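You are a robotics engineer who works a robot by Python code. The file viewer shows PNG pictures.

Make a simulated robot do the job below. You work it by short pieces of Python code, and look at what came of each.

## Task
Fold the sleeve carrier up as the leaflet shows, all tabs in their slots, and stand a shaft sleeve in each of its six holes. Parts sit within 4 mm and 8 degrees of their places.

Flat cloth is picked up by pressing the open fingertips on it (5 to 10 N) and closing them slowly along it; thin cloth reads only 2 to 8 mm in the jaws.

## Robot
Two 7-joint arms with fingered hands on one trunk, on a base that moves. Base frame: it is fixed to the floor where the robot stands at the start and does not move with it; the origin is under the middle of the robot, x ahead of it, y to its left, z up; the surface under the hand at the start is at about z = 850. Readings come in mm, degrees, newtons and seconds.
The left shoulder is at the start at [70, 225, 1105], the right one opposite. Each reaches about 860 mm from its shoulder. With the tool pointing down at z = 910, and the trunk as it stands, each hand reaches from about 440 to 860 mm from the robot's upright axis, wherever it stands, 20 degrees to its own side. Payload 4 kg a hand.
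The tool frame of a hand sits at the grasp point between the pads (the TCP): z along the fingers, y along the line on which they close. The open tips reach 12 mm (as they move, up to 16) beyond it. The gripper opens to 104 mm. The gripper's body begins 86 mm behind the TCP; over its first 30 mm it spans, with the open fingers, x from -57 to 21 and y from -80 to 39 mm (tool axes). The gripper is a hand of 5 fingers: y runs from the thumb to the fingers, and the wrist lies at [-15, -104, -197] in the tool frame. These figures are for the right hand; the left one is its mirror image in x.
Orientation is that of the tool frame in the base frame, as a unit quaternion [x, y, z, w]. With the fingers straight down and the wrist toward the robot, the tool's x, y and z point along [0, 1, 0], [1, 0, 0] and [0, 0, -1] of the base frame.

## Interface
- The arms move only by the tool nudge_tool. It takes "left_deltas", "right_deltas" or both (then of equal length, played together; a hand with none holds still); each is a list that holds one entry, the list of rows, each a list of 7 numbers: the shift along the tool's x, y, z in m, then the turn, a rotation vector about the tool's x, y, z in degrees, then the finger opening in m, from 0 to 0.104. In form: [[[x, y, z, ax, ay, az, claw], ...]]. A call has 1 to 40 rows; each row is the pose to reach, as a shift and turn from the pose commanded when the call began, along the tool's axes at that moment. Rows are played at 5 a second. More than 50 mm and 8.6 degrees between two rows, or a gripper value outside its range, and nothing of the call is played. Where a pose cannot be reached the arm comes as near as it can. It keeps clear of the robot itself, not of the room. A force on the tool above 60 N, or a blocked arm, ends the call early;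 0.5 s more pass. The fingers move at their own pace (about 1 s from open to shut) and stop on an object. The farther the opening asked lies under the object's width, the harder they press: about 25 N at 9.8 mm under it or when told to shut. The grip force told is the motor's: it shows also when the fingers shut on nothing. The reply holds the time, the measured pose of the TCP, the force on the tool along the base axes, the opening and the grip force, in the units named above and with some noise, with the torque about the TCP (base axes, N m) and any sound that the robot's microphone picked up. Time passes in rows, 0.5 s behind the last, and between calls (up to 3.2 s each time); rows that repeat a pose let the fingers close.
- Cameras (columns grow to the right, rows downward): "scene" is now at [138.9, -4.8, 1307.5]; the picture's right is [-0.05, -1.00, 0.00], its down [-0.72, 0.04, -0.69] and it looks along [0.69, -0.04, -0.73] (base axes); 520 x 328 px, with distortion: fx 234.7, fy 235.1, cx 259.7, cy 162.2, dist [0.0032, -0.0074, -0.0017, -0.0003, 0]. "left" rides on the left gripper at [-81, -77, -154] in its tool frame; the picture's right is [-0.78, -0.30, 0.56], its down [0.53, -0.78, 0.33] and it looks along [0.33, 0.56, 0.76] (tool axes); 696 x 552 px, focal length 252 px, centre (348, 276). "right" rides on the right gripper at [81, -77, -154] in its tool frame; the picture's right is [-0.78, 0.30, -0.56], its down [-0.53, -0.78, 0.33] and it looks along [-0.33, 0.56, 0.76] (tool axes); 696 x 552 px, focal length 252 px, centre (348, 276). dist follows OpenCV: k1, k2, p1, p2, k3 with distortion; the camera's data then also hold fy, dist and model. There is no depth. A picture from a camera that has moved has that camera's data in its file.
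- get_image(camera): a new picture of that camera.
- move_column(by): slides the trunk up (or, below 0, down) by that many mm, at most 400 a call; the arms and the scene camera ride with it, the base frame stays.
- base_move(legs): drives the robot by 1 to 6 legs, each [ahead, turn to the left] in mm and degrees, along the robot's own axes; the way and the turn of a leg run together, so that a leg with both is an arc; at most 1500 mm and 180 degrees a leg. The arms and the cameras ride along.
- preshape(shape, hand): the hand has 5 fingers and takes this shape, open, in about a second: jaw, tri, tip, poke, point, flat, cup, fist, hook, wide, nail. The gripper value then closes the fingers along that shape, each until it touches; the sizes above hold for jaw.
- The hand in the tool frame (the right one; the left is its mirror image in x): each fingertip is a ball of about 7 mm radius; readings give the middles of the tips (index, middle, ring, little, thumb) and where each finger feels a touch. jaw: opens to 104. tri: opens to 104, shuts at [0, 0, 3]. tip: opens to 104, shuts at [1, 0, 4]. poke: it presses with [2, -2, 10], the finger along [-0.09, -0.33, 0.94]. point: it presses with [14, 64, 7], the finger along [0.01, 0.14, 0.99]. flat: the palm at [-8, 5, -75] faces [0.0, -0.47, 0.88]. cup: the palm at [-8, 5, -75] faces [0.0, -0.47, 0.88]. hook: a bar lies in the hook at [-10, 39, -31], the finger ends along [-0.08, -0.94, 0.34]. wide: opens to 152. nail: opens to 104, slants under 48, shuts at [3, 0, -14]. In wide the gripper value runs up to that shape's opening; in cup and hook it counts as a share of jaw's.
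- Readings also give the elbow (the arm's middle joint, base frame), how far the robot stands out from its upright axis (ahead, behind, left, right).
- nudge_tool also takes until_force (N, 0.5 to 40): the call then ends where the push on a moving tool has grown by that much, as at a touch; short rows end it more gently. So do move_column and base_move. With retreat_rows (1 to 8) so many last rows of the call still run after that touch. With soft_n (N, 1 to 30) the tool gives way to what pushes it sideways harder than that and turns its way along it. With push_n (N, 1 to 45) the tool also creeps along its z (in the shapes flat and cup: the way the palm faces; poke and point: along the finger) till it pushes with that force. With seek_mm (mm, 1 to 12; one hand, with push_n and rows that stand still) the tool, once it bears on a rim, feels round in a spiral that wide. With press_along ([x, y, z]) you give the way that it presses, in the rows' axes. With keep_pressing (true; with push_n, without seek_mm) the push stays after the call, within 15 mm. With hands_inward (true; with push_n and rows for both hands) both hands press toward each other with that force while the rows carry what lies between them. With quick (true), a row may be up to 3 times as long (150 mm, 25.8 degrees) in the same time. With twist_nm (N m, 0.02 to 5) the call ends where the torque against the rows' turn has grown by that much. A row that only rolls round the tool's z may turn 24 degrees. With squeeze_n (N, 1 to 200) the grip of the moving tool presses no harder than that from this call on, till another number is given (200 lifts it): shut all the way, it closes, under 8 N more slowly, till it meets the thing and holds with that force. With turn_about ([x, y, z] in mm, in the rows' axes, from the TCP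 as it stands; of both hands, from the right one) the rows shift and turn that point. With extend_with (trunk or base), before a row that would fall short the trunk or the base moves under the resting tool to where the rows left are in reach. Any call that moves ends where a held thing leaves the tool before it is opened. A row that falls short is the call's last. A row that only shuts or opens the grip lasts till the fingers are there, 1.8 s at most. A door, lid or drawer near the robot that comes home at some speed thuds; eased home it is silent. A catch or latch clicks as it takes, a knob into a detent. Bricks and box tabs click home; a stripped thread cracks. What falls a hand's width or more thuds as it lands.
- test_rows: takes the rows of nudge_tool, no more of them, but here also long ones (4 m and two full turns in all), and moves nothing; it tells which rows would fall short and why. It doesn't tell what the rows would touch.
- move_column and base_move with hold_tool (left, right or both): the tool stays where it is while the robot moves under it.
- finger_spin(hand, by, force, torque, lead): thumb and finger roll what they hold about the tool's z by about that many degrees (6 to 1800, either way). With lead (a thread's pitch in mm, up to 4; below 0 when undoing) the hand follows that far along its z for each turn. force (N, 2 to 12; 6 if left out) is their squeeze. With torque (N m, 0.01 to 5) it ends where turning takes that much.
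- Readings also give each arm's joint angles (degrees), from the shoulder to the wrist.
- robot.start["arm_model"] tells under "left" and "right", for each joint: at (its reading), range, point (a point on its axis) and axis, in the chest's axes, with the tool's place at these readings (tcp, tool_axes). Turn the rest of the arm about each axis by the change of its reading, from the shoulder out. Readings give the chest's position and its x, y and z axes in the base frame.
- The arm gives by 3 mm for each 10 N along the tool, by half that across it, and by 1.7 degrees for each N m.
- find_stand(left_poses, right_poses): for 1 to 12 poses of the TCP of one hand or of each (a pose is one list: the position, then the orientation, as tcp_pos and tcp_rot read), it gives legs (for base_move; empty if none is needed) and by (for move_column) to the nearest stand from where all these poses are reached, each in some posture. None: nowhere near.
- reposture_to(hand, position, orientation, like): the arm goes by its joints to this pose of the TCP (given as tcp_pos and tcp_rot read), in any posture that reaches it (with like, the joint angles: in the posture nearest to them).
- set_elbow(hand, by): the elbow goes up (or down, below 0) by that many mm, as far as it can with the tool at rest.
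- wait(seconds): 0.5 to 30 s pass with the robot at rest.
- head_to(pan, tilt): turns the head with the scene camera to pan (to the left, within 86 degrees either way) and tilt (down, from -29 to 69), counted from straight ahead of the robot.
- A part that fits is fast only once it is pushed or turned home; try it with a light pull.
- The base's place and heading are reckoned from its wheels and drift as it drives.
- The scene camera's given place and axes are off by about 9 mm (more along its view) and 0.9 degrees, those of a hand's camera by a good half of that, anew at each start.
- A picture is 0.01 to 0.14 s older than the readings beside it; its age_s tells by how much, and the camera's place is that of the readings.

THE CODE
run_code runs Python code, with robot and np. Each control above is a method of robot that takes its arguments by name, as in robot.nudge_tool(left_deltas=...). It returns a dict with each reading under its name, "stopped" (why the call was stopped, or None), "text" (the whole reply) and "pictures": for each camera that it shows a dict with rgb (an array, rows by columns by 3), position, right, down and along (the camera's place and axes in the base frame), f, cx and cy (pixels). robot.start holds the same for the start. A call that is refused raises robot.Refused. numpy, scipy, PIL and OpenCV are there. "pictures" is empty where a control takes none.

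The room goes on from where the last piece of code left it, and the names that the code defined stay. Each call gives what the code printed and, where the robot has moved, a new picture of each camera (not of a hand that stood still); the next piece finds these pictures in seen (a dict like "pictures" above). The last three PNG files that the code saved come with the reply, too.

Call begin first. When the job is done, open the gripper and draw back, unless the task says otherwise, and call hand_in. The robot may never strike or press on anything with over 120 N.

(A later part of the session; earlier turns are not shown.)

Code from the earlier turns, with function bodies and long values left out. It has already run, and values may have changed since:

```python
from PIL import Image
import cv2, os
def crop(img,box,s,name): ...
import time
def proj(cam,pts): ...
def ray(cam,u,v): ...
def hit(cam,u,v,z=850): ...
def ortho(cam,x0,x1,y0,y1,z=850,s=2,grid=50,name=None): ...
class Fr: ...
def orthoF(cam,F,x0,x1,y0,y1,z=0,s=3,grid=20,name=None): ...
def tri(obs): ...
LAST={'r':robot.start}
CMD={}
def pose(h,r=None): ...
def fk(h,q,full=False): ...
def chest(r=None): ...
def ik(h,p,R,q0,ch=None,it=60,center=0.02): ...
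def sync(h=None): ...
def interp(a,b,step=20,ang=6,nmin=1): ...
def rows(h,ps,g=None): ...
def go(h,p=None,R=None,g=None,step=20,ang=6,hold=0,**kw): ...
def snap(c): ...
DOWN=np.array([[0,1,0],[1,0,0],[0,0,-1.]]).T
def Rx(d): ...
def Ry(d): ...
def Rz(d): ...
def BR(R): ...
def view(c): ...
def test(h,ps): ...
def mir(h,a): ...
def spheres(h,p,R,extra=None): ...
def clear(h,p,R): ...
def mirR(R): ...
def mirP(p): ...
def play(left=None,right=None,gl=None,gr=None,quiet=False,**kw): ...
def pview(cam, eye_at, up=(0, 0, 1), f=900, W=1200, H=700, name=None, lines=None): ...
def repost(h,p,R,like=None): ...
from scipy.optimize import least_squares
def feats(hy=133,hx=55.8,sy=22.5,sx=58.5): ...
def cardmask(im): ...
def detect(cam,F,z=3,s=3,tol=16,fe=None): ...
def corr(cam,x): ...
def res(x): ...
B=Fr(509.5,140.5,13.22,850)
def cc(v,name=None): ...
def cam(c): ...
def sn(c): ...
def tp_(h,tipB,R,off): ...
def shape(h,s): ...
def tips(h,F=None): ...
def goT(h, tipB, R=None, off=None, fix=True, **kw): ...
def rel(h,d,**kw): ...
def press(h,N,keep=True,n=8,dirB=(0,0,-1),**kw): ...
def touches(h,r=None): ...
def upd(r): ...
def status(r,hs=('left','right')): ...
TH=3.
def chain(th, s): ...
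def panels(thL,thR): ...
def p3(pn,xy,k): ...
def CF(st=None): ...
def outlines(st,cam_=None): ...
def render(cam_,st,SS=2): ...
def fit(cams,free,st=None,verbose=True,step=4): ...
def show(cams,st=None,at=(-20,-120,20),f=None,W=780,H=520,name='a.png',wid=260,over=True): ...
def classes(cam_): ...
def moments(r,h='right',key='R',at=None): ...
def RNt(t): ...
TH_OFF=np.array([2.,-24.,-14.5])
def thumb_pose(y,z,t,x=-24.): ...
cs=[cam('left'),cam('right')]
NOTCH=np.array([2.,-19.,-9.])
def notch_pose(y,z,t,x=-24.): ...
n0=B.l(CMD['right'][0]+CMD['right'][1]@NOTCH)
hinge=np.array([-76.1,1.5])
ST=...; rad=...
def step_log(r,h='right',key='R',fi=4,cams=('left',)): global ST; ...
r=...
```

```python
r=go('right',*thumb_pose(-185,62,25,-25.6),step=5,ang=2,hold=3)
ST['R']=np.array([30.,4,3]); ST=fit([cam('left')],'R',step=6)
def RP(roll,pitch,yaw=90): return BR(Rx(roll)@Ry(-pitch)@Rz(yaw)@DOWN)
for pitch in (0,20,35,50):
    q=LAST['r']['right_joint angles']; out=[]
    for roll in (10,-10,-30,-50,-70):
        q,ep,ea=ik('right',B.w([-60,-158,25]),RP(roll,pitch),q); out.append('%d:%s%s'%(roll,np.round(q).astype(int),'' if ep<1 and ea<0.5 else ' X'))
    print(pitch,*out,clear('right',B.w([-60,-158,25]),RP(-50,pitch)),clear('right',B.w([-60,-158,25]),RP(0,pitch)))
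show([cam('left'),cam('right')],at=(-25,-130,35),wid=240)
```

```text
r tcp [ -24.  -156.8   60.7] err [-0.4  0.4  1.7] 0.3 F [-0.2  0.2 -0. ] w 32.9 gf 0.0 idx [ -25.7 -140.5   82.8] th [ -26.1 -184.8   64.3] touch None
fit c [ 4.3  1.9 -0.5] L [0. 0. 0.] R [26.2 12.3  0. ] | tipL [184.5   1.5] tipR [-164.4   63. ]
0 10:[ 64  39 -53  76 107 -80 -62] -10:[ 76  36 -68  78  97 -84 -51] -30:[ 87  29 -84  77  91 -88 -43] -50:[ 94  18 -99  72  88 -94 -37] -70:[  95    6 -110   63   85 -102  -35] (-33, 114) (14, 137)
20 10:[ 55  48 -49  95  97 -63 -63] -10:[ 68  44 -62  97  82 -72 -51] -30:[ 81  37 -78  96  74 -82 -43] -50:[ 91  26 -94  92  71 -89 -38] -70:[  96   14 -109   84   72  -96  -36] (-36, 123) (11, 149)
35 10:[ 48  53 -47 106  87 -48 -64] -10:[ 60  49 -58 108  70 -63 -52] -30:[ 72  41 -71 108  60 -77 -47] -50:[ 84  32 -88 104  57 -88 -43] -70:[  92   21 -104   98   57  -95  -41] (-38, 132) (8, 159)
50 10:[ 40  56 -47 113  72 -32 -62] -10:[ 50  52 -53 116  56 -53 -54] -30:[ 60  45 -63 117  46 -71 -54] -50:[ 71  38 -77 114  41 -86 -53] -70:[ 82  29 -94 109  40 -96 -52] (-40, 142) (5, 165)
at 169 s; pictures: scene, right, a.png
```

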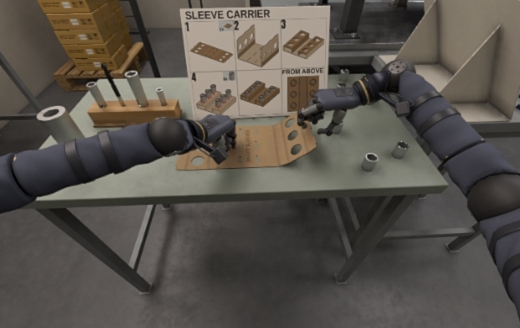

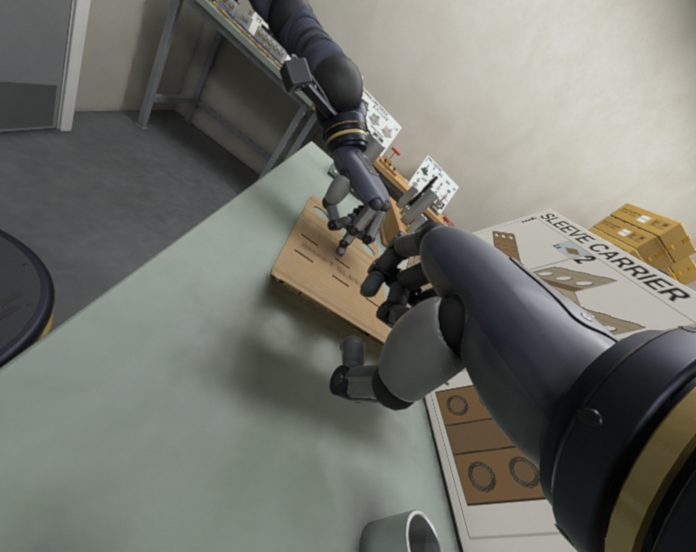

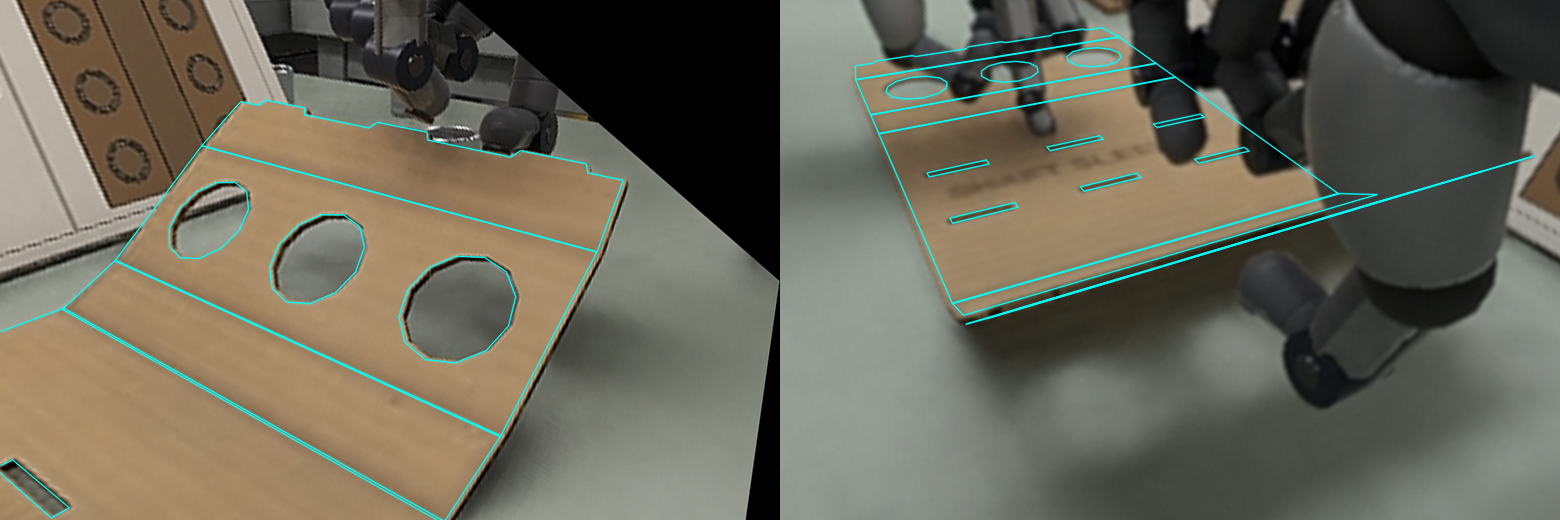

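```python
def RP(roll,pitch=0,yaw=90,h='right'):
    R=Rx(roll)@Ry(-pitch)@Rz(yaw)@DOWN
    return BR(R if h=='right' else mirR(R))
def wingpt(key,pan,a,n=0,x=0,st=None):
    st=st or ST; s=-1 if key=='R' else 1; P_,D=chain(st[key],s); d=D[pan]; nn=np.array([-s*d[1],s*d[0]])
    return B.l(CF(st).w(np.r_[x,P_[pan]+a*d+n*nn]))
r=go('right',B.w([-10,-205,100]),RP(25,10),step=10,ang=3,quiet=True)
shape('right','tip')
r=play(right=[CMD['right']]*6,gr=0.026); ft=np.array(r['right_fingertips']); print(ft)
PC=(ft[0]+ft[4])/2
tgt=wingpt('R',2,15); Rw=RP(32,10); print(tgt,PC)
r=go('right',B.w(tgt)-Rw@PC-Rw[:,2]*40,Rw,step=10,ang=3,hold=2,quiet=True); sync('right')
r=go('right',B.w(tgt)-Rw@PC,Rw,step=4,hold=4,until_force=3)
show([cam('left'),cam('right')],at=(0,-150,50),wid=170)
```

```text
tip 93.8 [[0.2, 56.4, 3.0], [-8.1, -3.5, -46.9], [-25.7, -6.6, -55.3], [-36.0, -7.6, -61.7], [1.3, -59.2, 1.2]]
r tcp [  -9.4 -203.4  100.9] err [0.6 1.6 0.9] 0.5 F [ 0.1  0.1 -0. ] w 24.2 gf 0.1 idx [  -9.1 -183.4  105.8] th [  -8.8 -221.5   88.9] touch None
[[  0.5  20.2   3.8]
 [ -8.4  -4.3 -46.8]
 [-25.7  -6.6 -55.3]
 [-36.   -7.6 -61.7]
 [ -0.1 -21.5   3.4]]
[   2.9 -155.4   57.4] [ 0.2 -0.7  3.6]
r tcp [   4.3 -155.4   60.9] err [1.8 1.3 0.1] 0.5 F [-0.2  0.1 -0.1] w 24.2 gf 0.0 idx [   4.6 -136.3   68.4] th [   4.8 -171.8   46.6] touch None
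at 179 s; pictures: scene, right, a.png
```

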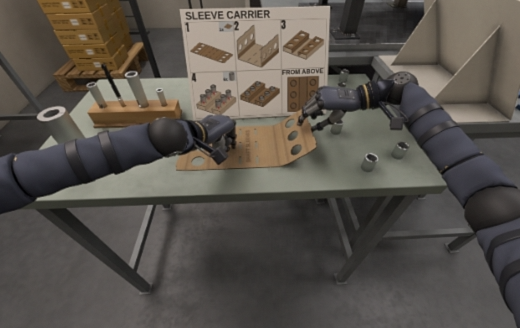

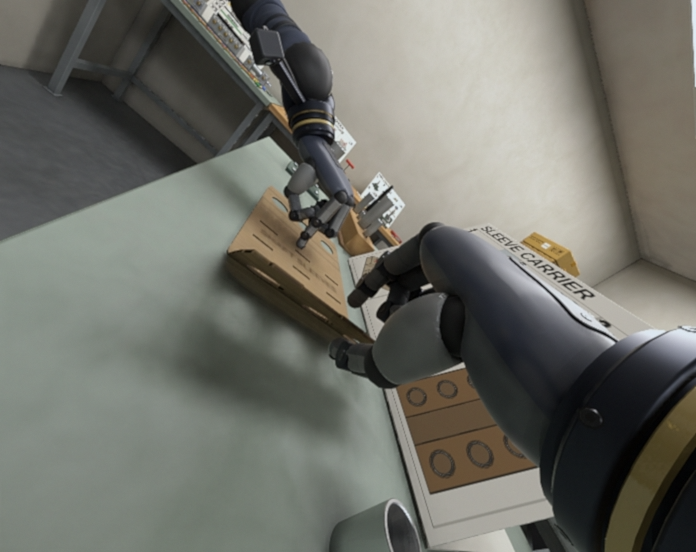

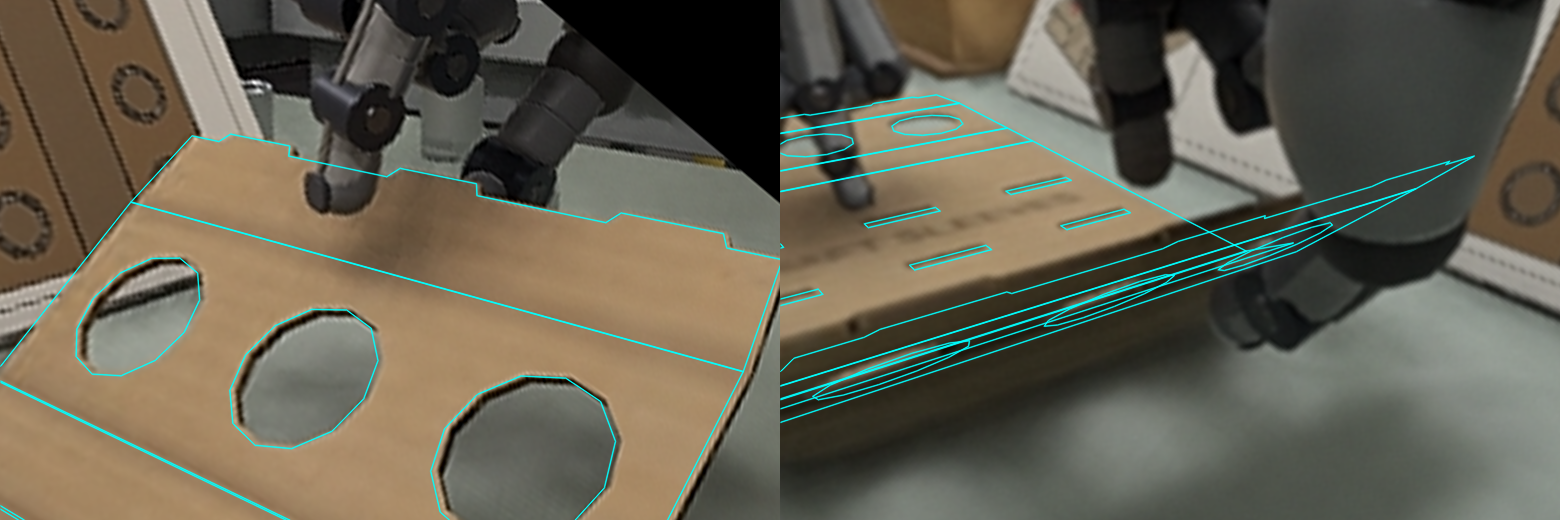

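```python
cs=[cam('left'),cam('right')]
s1=fit(cs[:1],'cR'); s2=fit(cs[1:],'cR'); s3=fit(cs,'cR')
show(cs,s3,at=(0,-120,40),wid=260)
ims=[]
for c in cs:
    card,w=classes(c); ims.append((np.dstack([card*w,(1-card)*w,1-w])*255).astype(np.uint8))
Image.fromarray(np.hstack(ims)).save('b.png')
```

```text
fit c [ 4.1  1.6 -0.7] L [0. 0. 0.] R [25.6 14.5 -4.3] | tipL [184.5   1.5] tipR [-164.2   63.1]
fit c [ 3.   8.6 -0.3] L [0. 0. 0.] R [ -8.3  63.3 -26.6] | tipL [184.5   1.5] tipR [-157.2   55.5]
fit c [ 4.   1.5 -0.7] L [0. 0. 0.] R [24.1 18.  -9.7] | tipL [184.5   1.5] tipR [-163.9   62.9]
at 179 s; pictures: a.png, b.png
```

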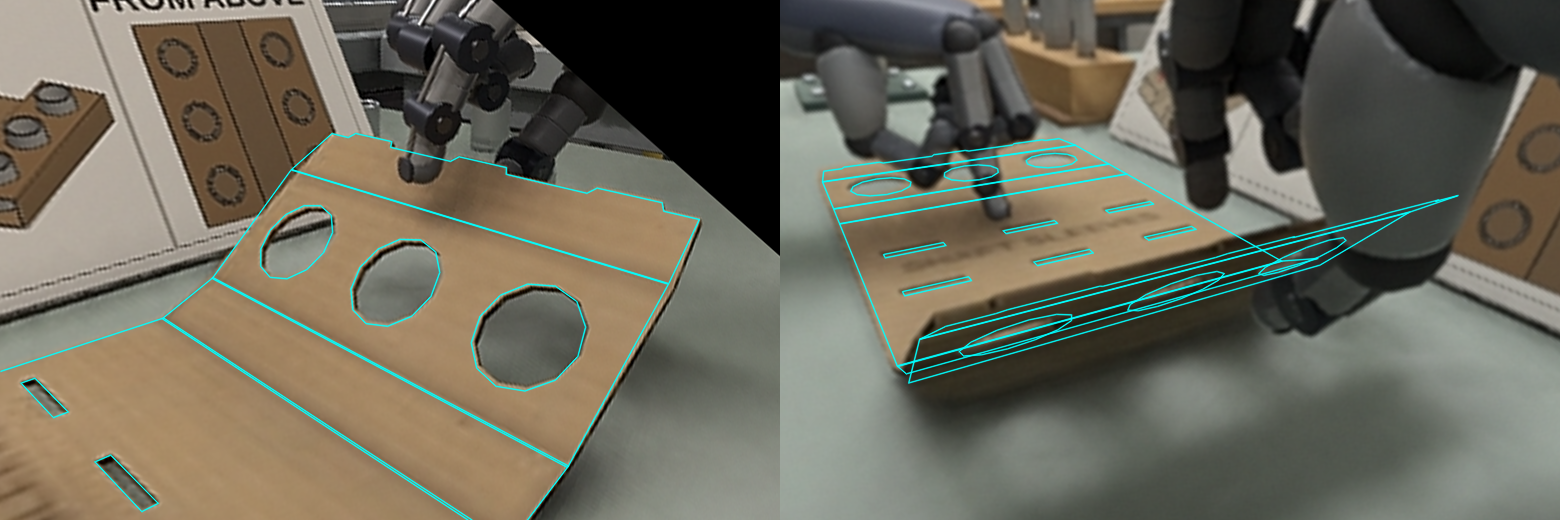

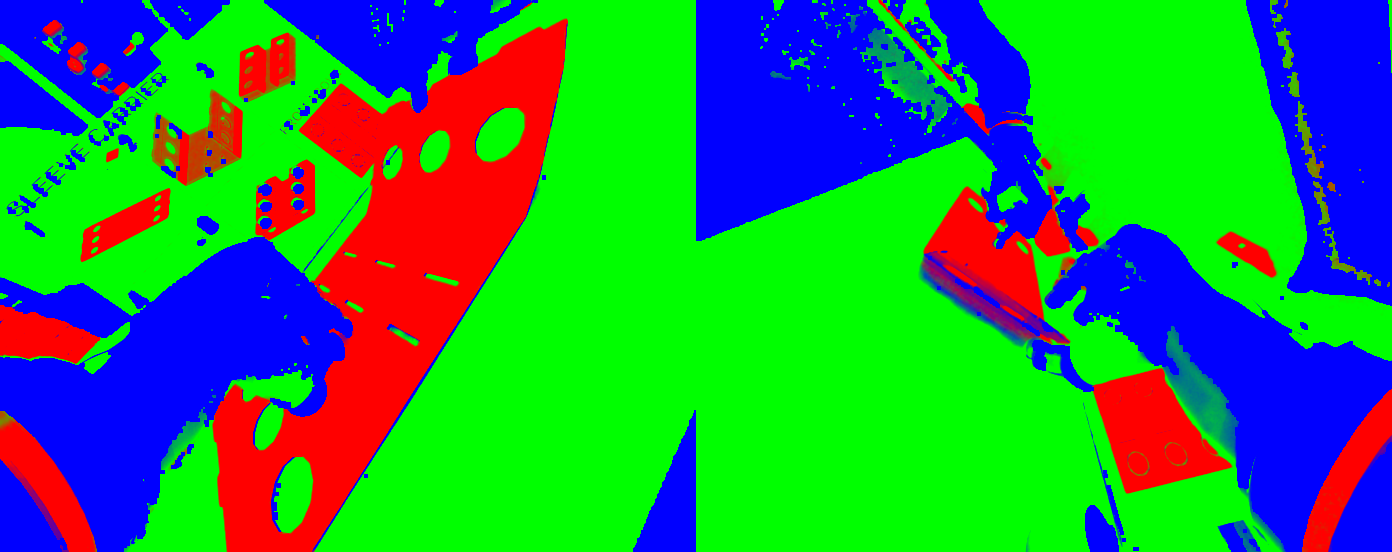

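```python
from matplotlib.path import Path as _Path
```

```text
Traceback (most recent call last):
  File "code32", line 2, in <module>
    from matplotlib.path import Path as _Path
ModuleNotFoundError: No module named 'matplotlib'
at 179 s; pictures: none, as the robot has not moved
```

```python
def inpoly(poly,q):
    x,y=q[:,0:1],q[:,1:2]; a=poly; b=np.roll(poly,-1,0)
    c=((a[:,1]>y)!=(b[:,1]>y))&(x<(b[:,0]-a[:,0])*(y-a[:,1])/(b[:,1]-a[:,1]+1e-12)+a[:,0])
    return c.sum(1)%2==1
def _samples():
    S=[]
    for pi,pn in enumerate(panels(np.zeros(3),np.zeros(3))):
        for hi,poly in enumerate([pn['poly']]+pn['holes']):
            a=poly; b=np.roll(poly,-1,0); ccw=np.sign((a[:,0]*b[:,1]-a[:,1]*b[:,0]).sum())
            for p,q in zip(a,b):
                L=np.linalg.norm(q-p); t=(q-p)/L
                if L<5 or (hi==0 and L>160 and abs(t[0])>0.99): continue
                o=np.array([t[1],-t[0]])*ccw*(1 if hi==0 else -1); n=max(1,int(L/4))
                for k in range(n): S.append([pi,*(p+(q-p)*(k+0.5)/n),*t,*o])
    return np.array(S)
SMP=_samples()
def smp3(st):
    pn=panels(st['L'],st['R']); i=SMP[:,0].astype(int); O=np.array([p['o'] for p in pn])[i]; D=np.array([p['d'] for p in pn])[i]; N=np.array([p['n'] for p in pn])[i]; X=np.array([1.,0,0])
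    return O+SMP[:,1:2]*X+SMP[:,2:3]*D, SMP[:,3:4]*X+SMP[:,4:5]*D, SMP[:,5:6]*X+SMP[:,6:7]*D, N, pn
def efit(cams,free,st=None,S0=8,verbose=True,camfree=True,prior=0.02):
    st={k:np.array(v,float) for k,v in (st or ST).items()}
    idx=[(k,i) for k in free for i in range(3)] if isinstance(free,str) else free; n=len(idx)
    x=np.r_[[st[k][i] for k,i in idx],np.zeros(6*len(cams))]; x0=x.copy()
    IM=[cv2.GaussianBlur(np.log(c['rgb'].astype(np.float32)+25),(0,0),0.7) for c in cams]
    def mk(x):
        s={k:v.copy() for k,v in st.items()}
        for (k,i),v in zip(idx,x): s[k][i]=v
        return s,[corr(c,x[n+6*j:n+6*j+6]) for j,c in enumerate(cams)]
    for S in (S0,S0*0.75,S0*0.5,3,2.5,2):
        s,cm=mk(x); F=CF(s); Pm,T,Ov,N,pn=smp3(s); M=[]
        for c,im in zip(cm,IM):
            e=F.l(c['position']); V=e-Pm; k=np.sign((V*N).sum(1)); Q=Pm+k[:,None]*N*TH/2; V=e-Q
            vis=np.abs((V*N).sum(1))/np.linalg.norm(V,axis=1)>0.08
            for j,p in enumerate(pn):
                tt=((p['o']-Q)@p['n'])/(V@p['n']+1e-9); Hh=Q+tt[:,None]*V-p['o']; q=np.c_[Hh[:,0],Hh@p['d']]
                ins=inpoly(p['poly'],q)
                for hh in p['holes']: ins&=~inpoly(hh,q)
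                vis&=~(ins&(tt>0.01)&(tt<1)&(SMP[:,0]!=j))
            u=proj(c,F.w(Q)); nn=proj(c,F.w(Q+T*0.5))-u; tt=nn/np.linalg.norm(nn,axis=1)[:,None]; nn=np.c_[tt[:,1],-tt[:,0]]
            nn*=np.sign(((proj(c,F.w(Q+Ov*0.5))-u)*nn).sum(1))[:,None]
            H_,W_=im.shape[:2]; vis&=np.isfinite(u).all(1)&(u[:,0]>4)&(u[:,0]<W_-5)&(u[:,1]>4)&(u[:,1]<H_-5)
            ii=np.where(vis)[0]
            if len(ii)<3: M.append(None); continue
            Sx=S if c['name']!='scene' else max(1.5,S*0.5); ts=np.arange(-Sx-2.5,Sx+2.51,0.25); pr=0
            for w_ in (-1,0,1):
                G=(u[ii,None]+ts[None,:,None]*nn[ii,None]+w_*tt[ii,None]).astype(np.float32); pr=pr+cv2.remap(im,G[...,0],G[...,1],cv2.INTER_LINEAR)/3
            g=np.linalg.norm(pr[:,14:-6]-pr[:,6:-14],axis=2); tm=ts[10:-10]; ins=pr[:,2:-18]; out=pr[:,18:-2]
            cardi=(ins[...,0]-ins[...,2]>0.17)&(ins[...,0]-ins[...,1]>0.07)
            notbrighter=~((out[...,0]-out[...,2]>0.17)&(out[...,0]-ins[...,0]>0.1)&(ins[...,0]<np.log(70)))|True
            pk=np.zeros_like(g,bool); pk[:,1:-1]=(g[:,1:-1]>=g[:,:-2])&(g[:,1:-1]>g[:,2:])
            sc=np.minimum(g,0.35)*pk*cardi*(g>0.09)*np.exp(-0.5*(tm/(Sx*0.8))**2)*(1+0.5*(ins[...,0]>out[...,0]))
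            b=sc.argmax(1); ok=sc.max(1)>0.02
            M.append((ii[ok],k[ii[ok]],u[ii[ok]]+tm[b[ok],None]*nn[ii[ok]],nn[ii[ok]]))
        def rs(x):
            s,cm=mk(x); F=CF(s); Pm,T,Ov,N,_=smp3(s); out=[]
            for c,m in zip(cm,M):
                if m is None: continue
                ii,k,uu,nn=m; r=((proj(c,F.w(Pm[ii]+k[:,None]*N[ii]*TH/2))-uu)*nn).sum(1); f=max(0.6,S/5)
                out.append(np.sign(r)*f*np.sqrt(np.log1p((r/f)**2)))
            for j,c in enumerate(cams):
                w=np.array([3,3,3,10,10,10.]) if c['name']!='scene' else np.array([1,1,1,4,4,4.])
                out.append(x[n+6*j:n+6*j+6]*w*(1 if camfree else 100))
            return np.concatenate(out+[(x[:n]-x0[:n])*prior])
        so=least_squares(rs,x,diff_step=None,max_nfev=8); x=so.x
    s,cm=mk(x)
    if verbose: print('efit c',s['c'],'L',s['L'],'R',s['R'],'| tipL',chain(s['L'],1)[0][3],'tipR',chain(s['R'],-1)[0][3],'n',[0 if m is None else len(m[0]) for m in M],'rms %.2f'%np.sqrt(np.mean(so.fun**2)),'dcam',[np.abs(x[n+6*j:n+6*j+3]).max().round(1) for j in range(len(cams))])
    efit.cams=cm; efit.x=x[n:]
    return s
t=time.time(); s3=efit(cs,'cR'); print(time.time()-t)
s4=efit(cs,'cR',dict(ST,R=np.array([33.,5,3])))
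show(efit.cams,s4,at=(0,-120,40),wid=260)
```

```text
efit c [ 2.5  1.2 -0.7] L [0. 0. 0.] R [28.1  9.7  5.3] | tipL [184.5   1.5] tipR [-163.1   64.8] n [396, 379] rms 0.42 dcam [np.float64(0.6), np.float64(0.8)]
0.9577755928039551
efit c [ 2.5  1.2 -0.7] L [0. 0. 0.] R [28.1  9.7  5.3] | tipL [184.5   1.5] tipR [-163.1   64.8] n [397, 381] rms 0.43 dcam [np.float64(0.6), np.float64(0.8)]
at 179 s; pictures: a.png
```

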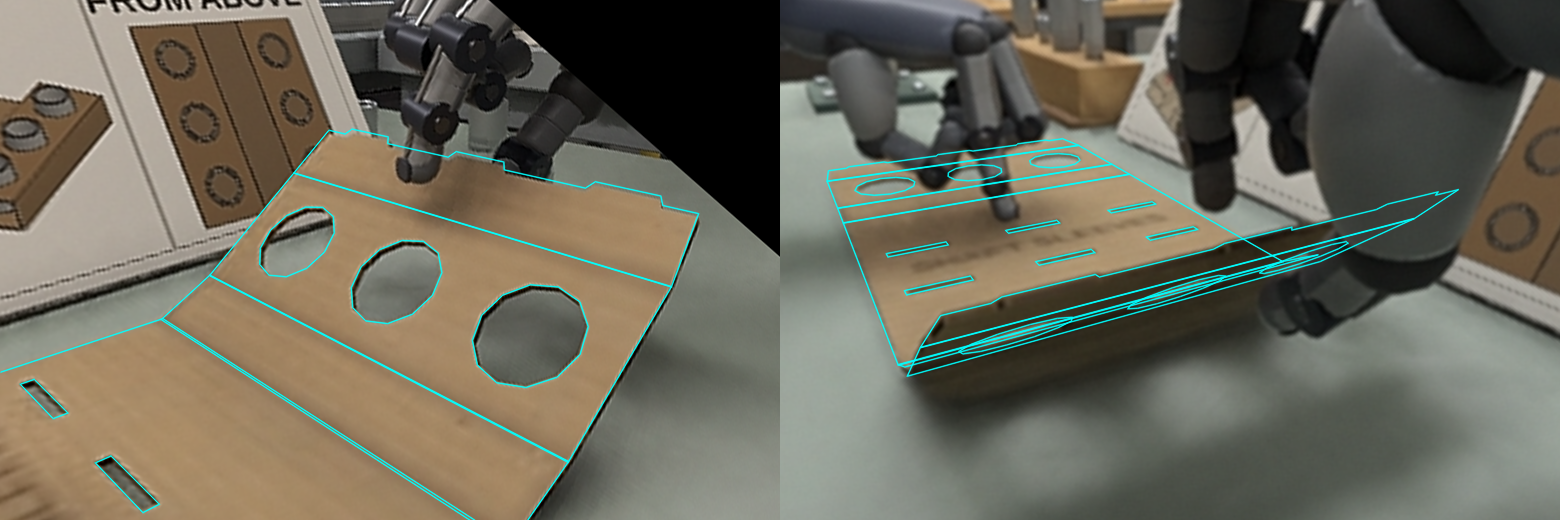

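```python
ST=s4
def wloc(pB,key,pan):
    s=-1 if key=='R' else 1; q=CF().l(B.w(pB)); P_,D=chain(ST[key],s); d=D[pan]; nn=np.array([-s*d[1],s*d[0]]); return np.array([q[0],(q[1:]-P_[pan])@d,(q[1:]-P_[pan])@nn])
tgt=wingpt('R',2,15); sync('right')
r=go('right',B.w(tgt)-Rw@PC,Rw,step=4,hold=3)
r=play(right=[CMD['right']]*3,gr=0.012)
r=play(right=[CMD['right']]*4,gr=0.0,squeeze_n=18)
cs=[cam('left'),cam('right')]; ST=efit(cs,'cR'); print(r['right_fingertips'],wloc(tips('right')[0],'R',2),wloc(tips('right')[4],'R',2))
show(cs,at=(0,-150,50),wid=150,over=False)
```

```text
r tcp [  -0.6 -156.9   61. ] err [-0.8 -0.3 -1. ] 0.6 F [0.2 0.1 0.2] w 24.2 gf 0.1 idx [  -0.5 -137.8   68.6] th [   0.1 -173.3   46.7] touch None
r tcp [  -0.6 -156.8   61.1] err [-0.8 -0.2 -0.9] 0.2 F [-0.1  0.3  0.1] w 11.7 gf 0.2 idx [  -1.1 -144.5   64. ] th [   0.6 -167.    51.4] touch None
r tcp [  -0.5 -156.5   61.1] err [-0.7  0.1 -0.9] 0.4 F [0.2 0.4 0.2] w 1.2 gf 18.1 idx [  -1.3 -150.3   62. ] th [  -0.5 -160.9   54.4] touch [[-2.6, -152.3, 59.4], None, None, None, [-0.5, -157.6, 58.7]]
efit c [ 2.5  0.9 -0.8] L [0. 0. 0.] R [28.9  9.8  8.1] | tipL [184.5   1.5] tipR [-161.2   66.9] n [400, 345] rms 0.44 dcam [np.float64(0.6), np.float64(0.8)]
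[[1.2, 5.7, 2.4], [-8.8, -2.5, -58.5], [-24.9, -6.2, -64.7], [-36.7, -5.9, -69.7], [0.6, -7.3, 3.3]] [-1.8 13.6  3.8] [-0.9 15.3 -9.1]
at 184 s; pictures: scene, right, a.png
```

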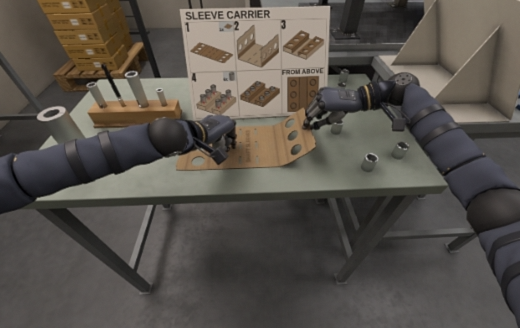

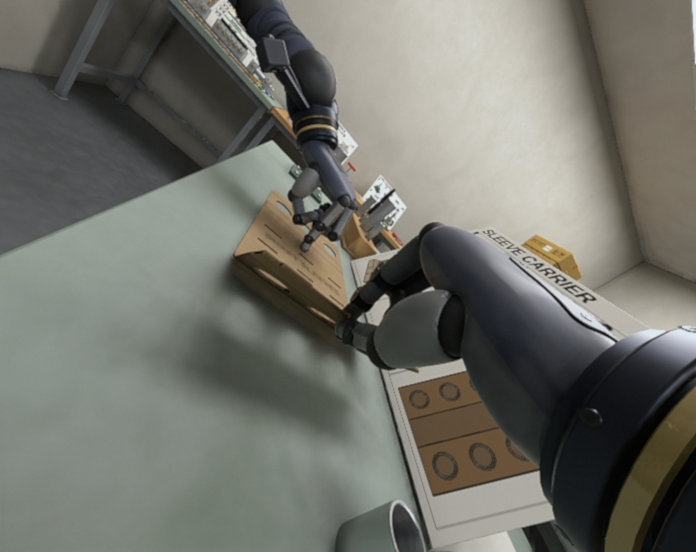

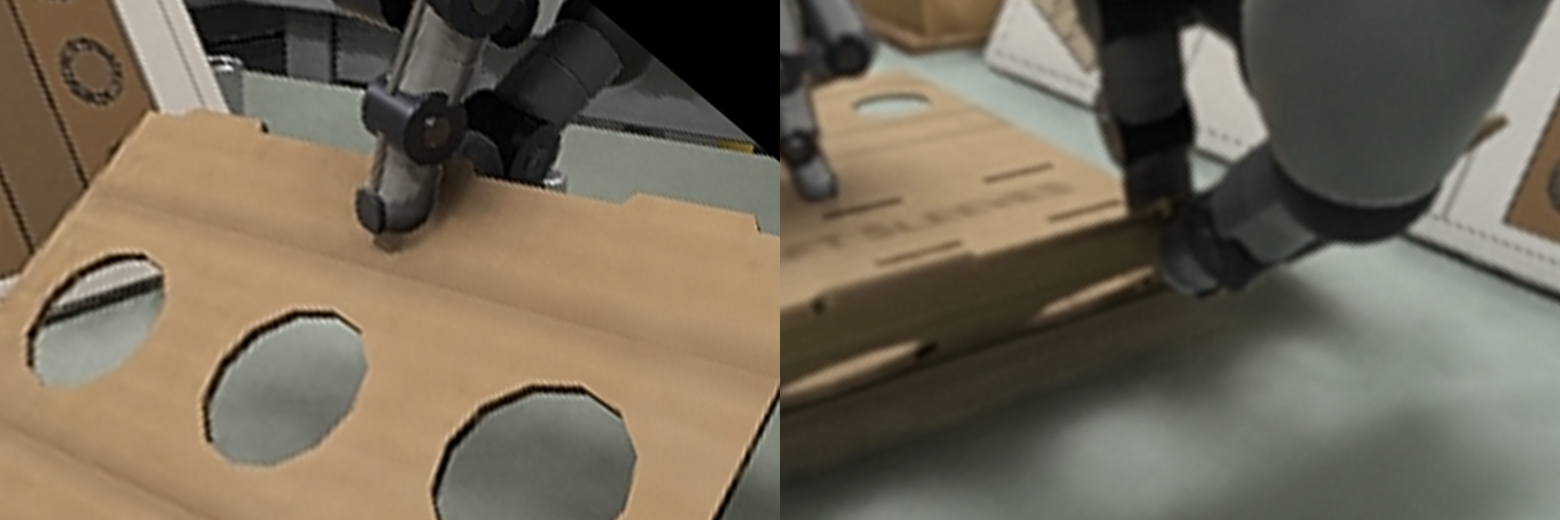

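```python
def mid(h): 
    t=tips(h); return (t[0]+t[4])/2
def foldstep(h,key,roll,th1,th2,dal,pitch=10,lim=7,**kw):
    # roll the pinch; aim the two inner creases at th1, th2; the inner wall is expected to turn by dal
    global ST
    loc=wloc(mid(h),key,2); ft=np.array(LAST['r'][h+'_fingertips']); pc=(ft[0]+ft[4])/2
    al=ST[key].sum()+dal; st=dict(ST); st[key]=np.array([th1,th2,al-th1-th2])
    tg=wingpt(key,2,loc[1],loc[2],0,st); tg[0]=XP
    Rw=RP(roll,pitch,h=h); err=pose(h)[0]-CMD[h][0]
    r=go(h,B.w(tg)-Rw@pc-0.5*err,Rw,step=2.5,ang=2.5,hold=3,**kw)
    ST=efit([cam('left'),cam('right')],'c'+key,st,verbose=False)
    print('  roll',roll,'c',ST['c'],'angles',ST[key],'alpha %.0f'%ST[key].sum(),'idx',wloc(tips(h)[0],key,2),'th',wloc(tips(h)[4],key,2),'Tq',np.round(B.R.T@np.array(r[h+'_ft_torque'])*1000))
    return r
XP=0.
for roll,t1,t2,dal in ((22,24,13,3),(12,19,16,4),(2,15,18,6)):
    r=foldstep('right','R',roll,t1,t2,dal)
    if r['stopped'] or np.linalg.norm(r['right_mean force'])>7: break
show([cam('left'),cam('right')],at=(0,-140,35),wid=200)
```

```text
r tcp [   0.6 -158.1   57.9] err [-0.2 -0.5 -1. ] 0.4 F [-0.7  0.9  1.2] w 1.2 gf 17.6 idx [  -0.8 -150.8   57.7] th [   0.6 -163.6   52. ] touch [[-0.6, -153.8, 54.4], None, None, None, [-0.7, -161.2, 57.5]]
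  roll 22 c [ 2.1  0.5 -0.6] angles [24.7 10.5 16.5] alpha 52 idx [-1.2 12.2  5.1] th [ 0.3 15.7 -8.4] Tq [155.   5.  40.]
r tcp [  -1.2 -158.    56.2] err [-1.9 -0.3 -0.4] 0.5 F [-0.2  1.2  1.7] w 1.2 gf 18.2 idx [  -2.1 -151.2   54.4] th [  -1.1 -164.4   51.4] touch [[-2.0, -153.9, 50.5], None, None, None, [-1.4, -162.7, 58.9]]
  roll 12 c [ 2.3  1.1 -0.5] angles [19.9 13.1 28.7] alpha 62 idx [-3.1 12.9  4.1] th [-2.1 16.5 -9. ] Tq [182. -12.  80.]
r tcp [   0.9 -155.3   55.9] err [-0.5  1.4  0.7] 0.5 F [-0.4  1.8  1.4] w 1.2 gf 17.8 idx [   0.  -148.9   53. ] th [   0.9 -162.5   52.2] touch [[-0.1, -153.8, 50.3], None, None, None, [1.0, -159.2, 59.3]]
  roll 2 c [ 2.5  0.8 -0.3] angles [18.6 13.2 38.4] alpha 70 idx [-1.6 12.3  5.5] th [-0.6 16.3 -7.5] Tq [157.  14.  30.]
at 189 s; pictures: scene, right, a.png
```

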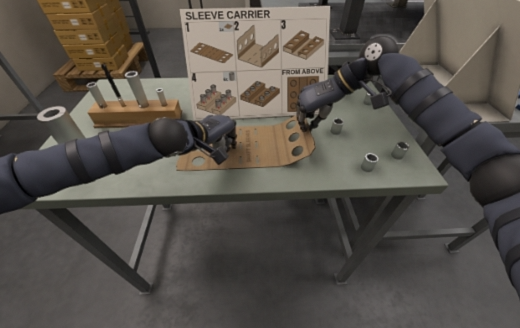

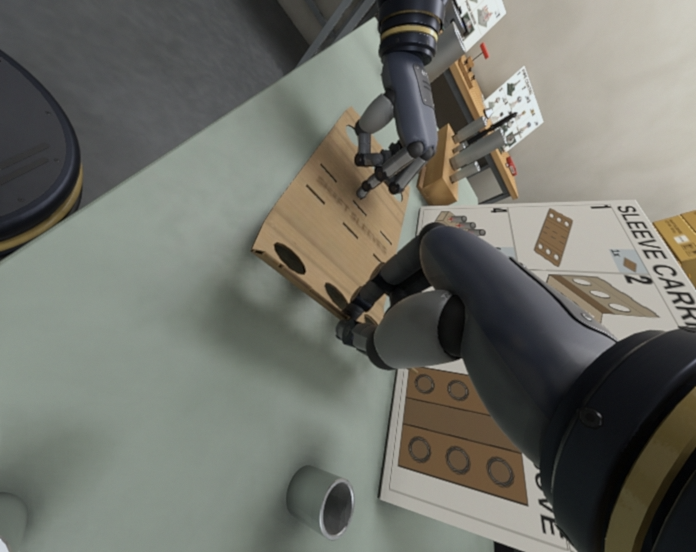

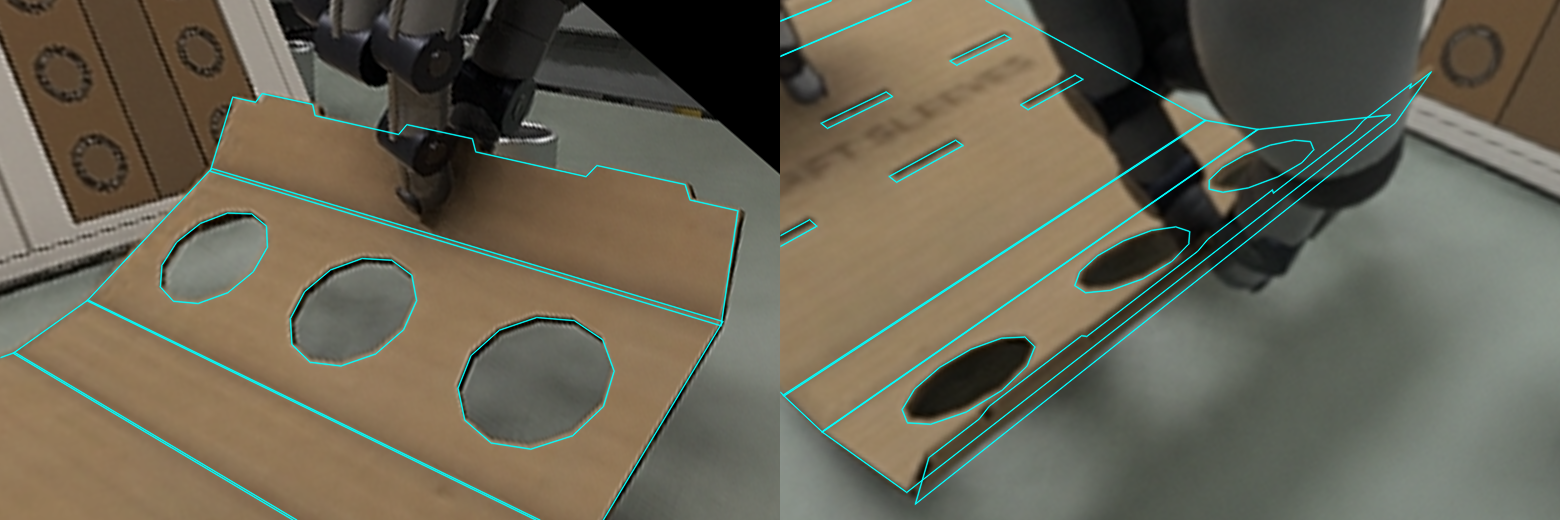

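```python
for roll,t1,t2,dal in ((-10,14,15,12),(-22,12,15,12),(-34,11,15,12),(-46,10,15,12)):
    r=foldstep('right','R',roll,t1,t2,dal)
    if r['stopped'] or np.linalg.norm(r['right_mean force'])>7: break
print(r['right_joint angles'])
show([cam('left'),cam('right')],at=(0,-140,35),wid=200)
```

```text
r tcp [   0.  -153.5   52.8] err [-0.7  1.   0.8] 0.3 F [-0.1  0.8  1.8] w 1.3 gf 18.3 idx [  -1.2 -148.7   48.4] th [   0.6 -160.6   51.2] touch [[-0.9, -152.4, 48.4], None, None, None, [-0.1, -156.5, 56.0]]
  roll -10 c [ 2.7  0.9 -0.4] angles [14.8 14.  53.4] alpha 82 idx [-3.  12.5  4.9] th [-1.1 17.  -6.6] Tq [182. -12. -30.]
r tcp [  -0.3 -151.4   49.9] err [-1.  -0.1  0.3] 0.3 F [-0.3  1.4  1.9] w 1.5 gf 18.5 idx [  -1.6 -147.7   44.5] th [   0.4 -157.4   49.2] touch [[-1.9, -150.8, 45.2], None, None, None, [-0.1, -153.3, 53.6]]
  roll -22 c [ 2.6  0.5 -0.4] angles [13.3 13.7 64.1] alpha 91 idx [-3.3 11.5  5.2] th [-1.3 16.  -4.6] Tq [131.  31.   0.]
r tcp [   0.  -147.7   46.5] err [-0.7  0.9 -0.6] 0.2 F [-0.   2.9  0.6] w 1.5 gf 18.0 idx [  -1.2 -145.1   40.5] th [   0.7 -153.7   47.1] touch [[-1.2, -148.5, 41.3], None, None, None, [-1.1, -149.2, 51.5]]
  roll -34 c [ 3.4  0.5 -0.5] angles [13.8 10.5 79.8] alpha 104 idx [-3.3 11.5  6.5] th [-1.3 15.8 -3.4] Tq [141. -13.  10.]
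r tcp [  -0.8 -144.6   43.9] err [-1.4  0.6 -0.2] 0.2 F [-0.6  1.   1.1] w 1.7 gf 17.8 idx [  -2.  -143.3   37.5] th [  -0.1 -150.3   45.8] touch [[-1.4, -147.5, 39.8], None, None, None, [-0.5, -146.1, 47.3]]
  roll -46 c [ 2.9  0.5 -0.5] angles [12.9 10.1 95.1] alpha 118 idx [-3.6 12.5  6.3] th [-1.6 16.6 -3.7] Tq [100. -13. -30.]
[85.4, 15.0, -79.5, 63.4, 70.3, -97.0, -50.9]
at 196 s; pictures: scene, right, a.png
```

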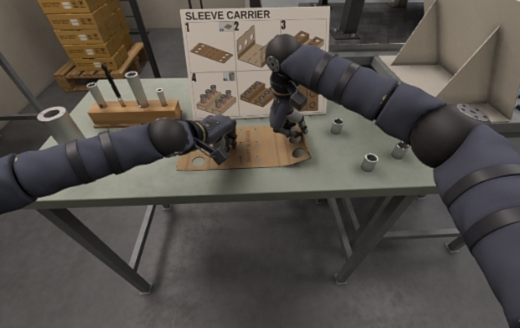

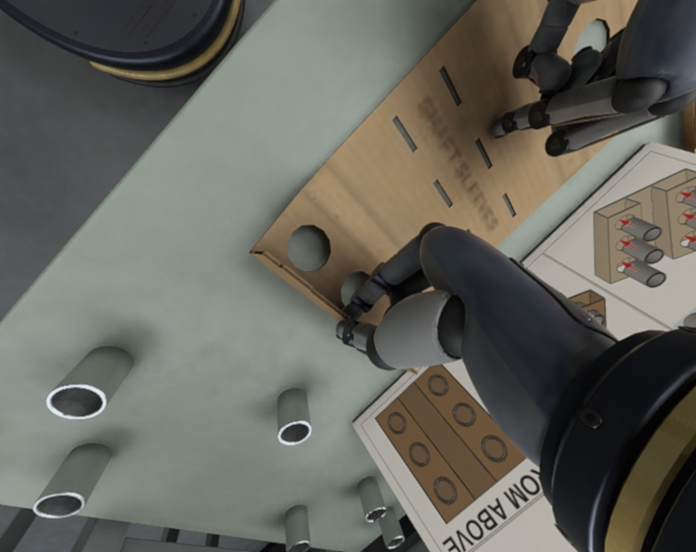

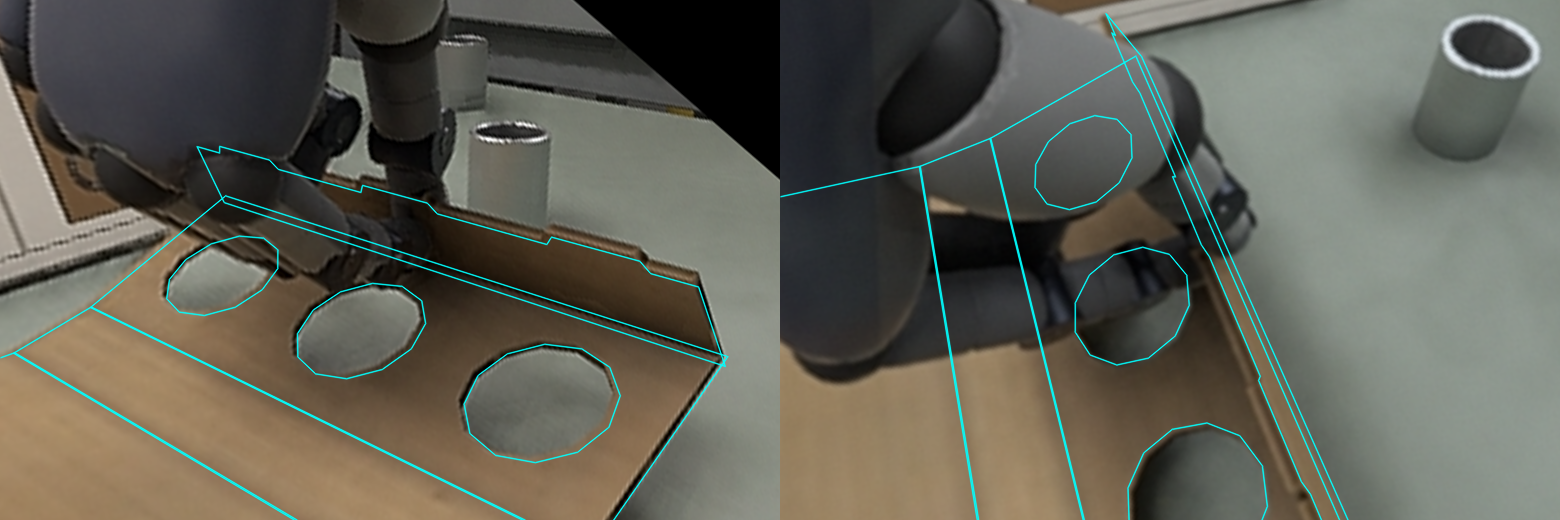

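```python
for roll,t1,t2,dal in ((-54,10,12,8),(-61,9,12,7)):
    r=foldstep('right','R',roll,t1,t2,dal)
    if r['stopped'] or np.linalg.norm(r['right_mean force'])>7 or ST['R'][2]>109: break
print(r['right_joint angles'])
show([cam('left'),cam('right')],at=(-30,-140,35),wid=170)
```

```text
r tcp [  -0.1 -142.7   40.3] err [-1.1  0.9  0.1] 0.3 F [0.1 0.1 1.9] w 0.5 gf 18.2 idx [  -1.3 -142.3   33.8] th [   0.3 -149.6   43.7] touch [[-1.6, -146.1, 36.5], None, None, None, [-0.7, -144.0, 44.3]]
  roll -54 c [ 3.4  0.5 -0.5] angles [ 11.4   9.3 106.3] alpha 127 idx [-3.5 13.8  6.5] th [-1.9 17.4 -5.3] Tq [110. -57. -30.]
r tcp [   0.  -142.4   35.2] err [-0.9 -0.7 -2.5] 0.2 F [-0.7 -0.1  2.1] w 0.4 gf 17.7 idx [  -0.9 -142.9   29.6] th [  -0.3 -148.5   39.9] touch [[-1.7, -145.6, 32.2], None, None, None, [0.3, -144.4, 38.8]]
  roll -61 c [ 3.9  1.2 -0.3] angles [  9.3  10.1 115.3] alpha 135 idx [-4.1 12.6  5.5] th [-3.4 16.1 -5.7] Tq [114.   4.  10.]
[86.0, 7.1, -87.1, 56.8, 63.6, -101.8, -50.6]
at 199 s; pictures: scene, right, a.png
```

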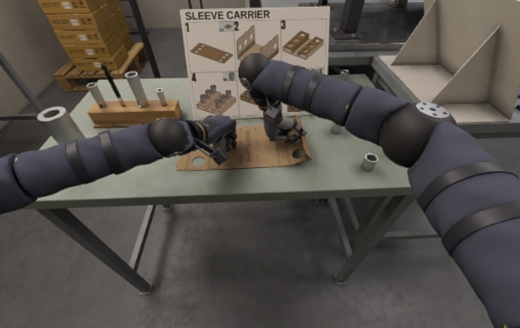

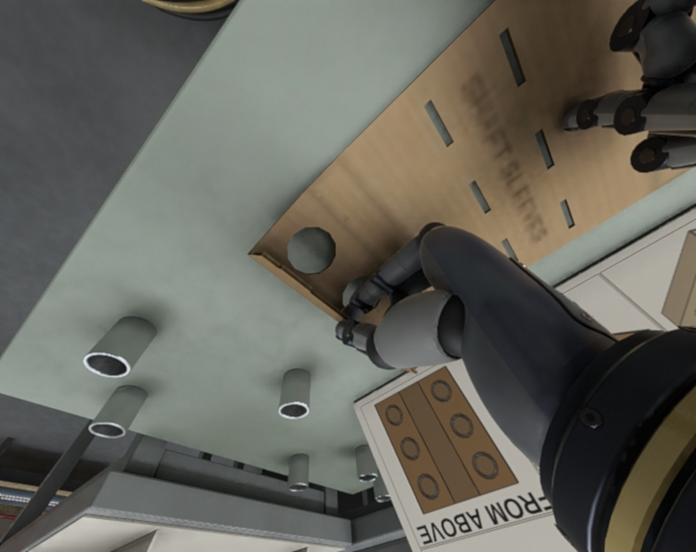

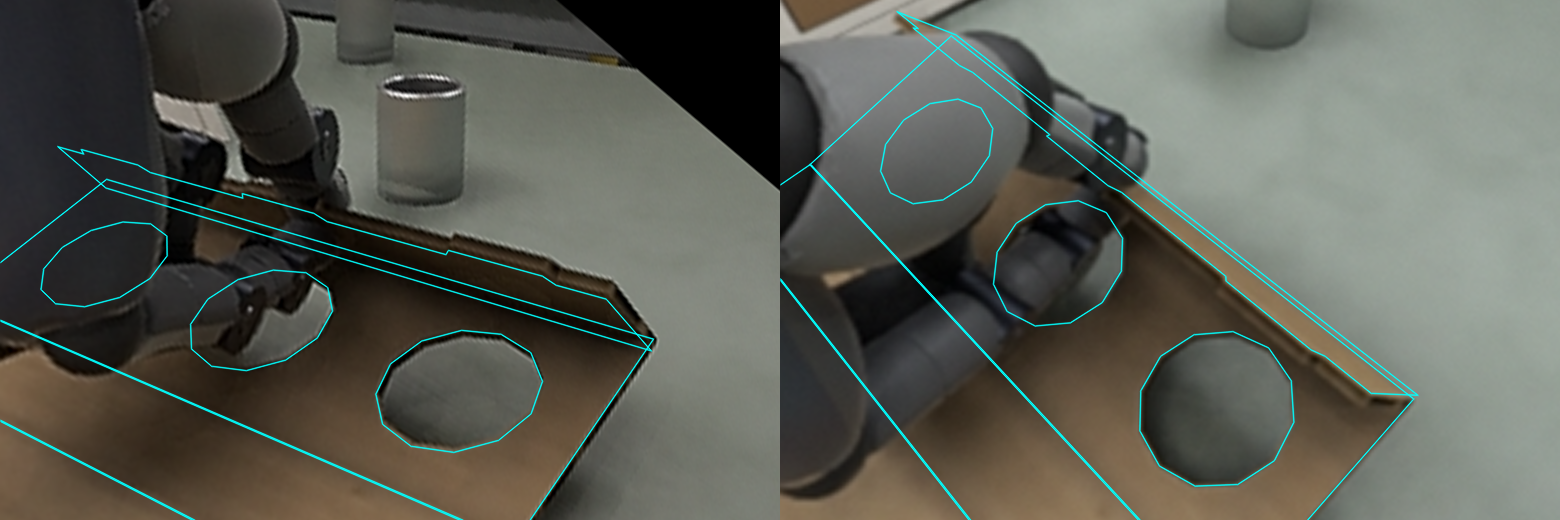

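```python
for roll,t1,t2,dal in ((-48,15,9,-5),(-34,22,8,-7)):
    r=foldstep('right','R',roll,t1,t2,dal)
r=play(right=[CMD['right']]*4,gr=0.016)
p,R=CMD['right']; a=np.radians(ST['R'].sum())
r=rel('right',[0,-32*np.cos(a),32*np.sin(a)],step=4,hold=2,until_force=3)
r=go('right',B.w([-10,-150,110]),RP(-10,10),step=8,ang=3,hold=2)
cs=[cam('left'),cam('right')]; ST['R'][2]=92; ST=efit(cs,'cR')
show(cs,at=(-20,-130,40),wid=230)
```

```text
r tcp [   1.3 -140.7   43.4] err [ 0.2  0.2 -1.3] 0.1 F [-0.4 -0.9  1.7] w 0.1 gf 17.8 idx [   0.  -140.    37.6] th [   1.2 -146.2   45.5] touch [[0.1, -142.6, 39.6], None, None, None, [1.2, -144.0, 43.7]]
  roll -48 c [ 3.5  0.3 -0.3] angles [ 15.1   8.4 103. ] alpha 126 idx [-2.8 14.1  7.7] th [-1.6 16.8 -2. ] Tq [ -7. -29. -20.]
r tcp [   0.7 -139.3   52.8] err [ 0.1 -0.5 -1.8] 0.4 F [ 0.9 -2.3  1.9] w 0.0 gf 18.2 idx [  -0.6 -137.3   47.3] th [   1.1 -145.2   54.8] touch [[-0.9, -140.1, 50.3], None, None, None, [1.0, -143.1, 52.1]]
  roll -34 c [ 3.4  0.3 -0.3] angles [18.6 12.1 92.2] alpha 123 idx [-3.2 14.6  6.7] th [-1.5 16.6 -4. ] Tq [-46. -20.   0.]
r tcp [  -0.4 -138.6   52.9] err [-0.9  0.3 -1.7] 0.4 F [ 0.2 -0.6  0.7] w 16.5 gf 0.1 idx [   0.7 -128.7   40.5] th [  -0.2 -153.3   60.1] touch None
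r tcp [   0.1 -121.5   80.9] err [-0.4 -0.1 -0.5] 0.4 F [-0.1  0.3  0.1] w 16.5 gf 0.1 idx [   1.2 -111.7   68.5] th [   0.3 -136.3   88.1] touch None
r tcp [ -11.6 -149.8  110.6] err [-1.6  0.2  0.6] 0.2 F [-0.2 -0.4  0.4] w 16.5 gf 0.1 idx [ -10.5 -135.8  103.3] th [ -11.3 -166.2  111.1] touch None
efit c [ 3.2  0.9 -0.4] L [0. 0. 0.] R [19.7 13.9 76.2] | tipL [184.5   1.5] tipR [-141.4   64.1] n [406, 321] rms 0.40 dcam [np.float64(0.4), np.float64(0.3)]
at 209 s; pictures: scene, right, a.png
```

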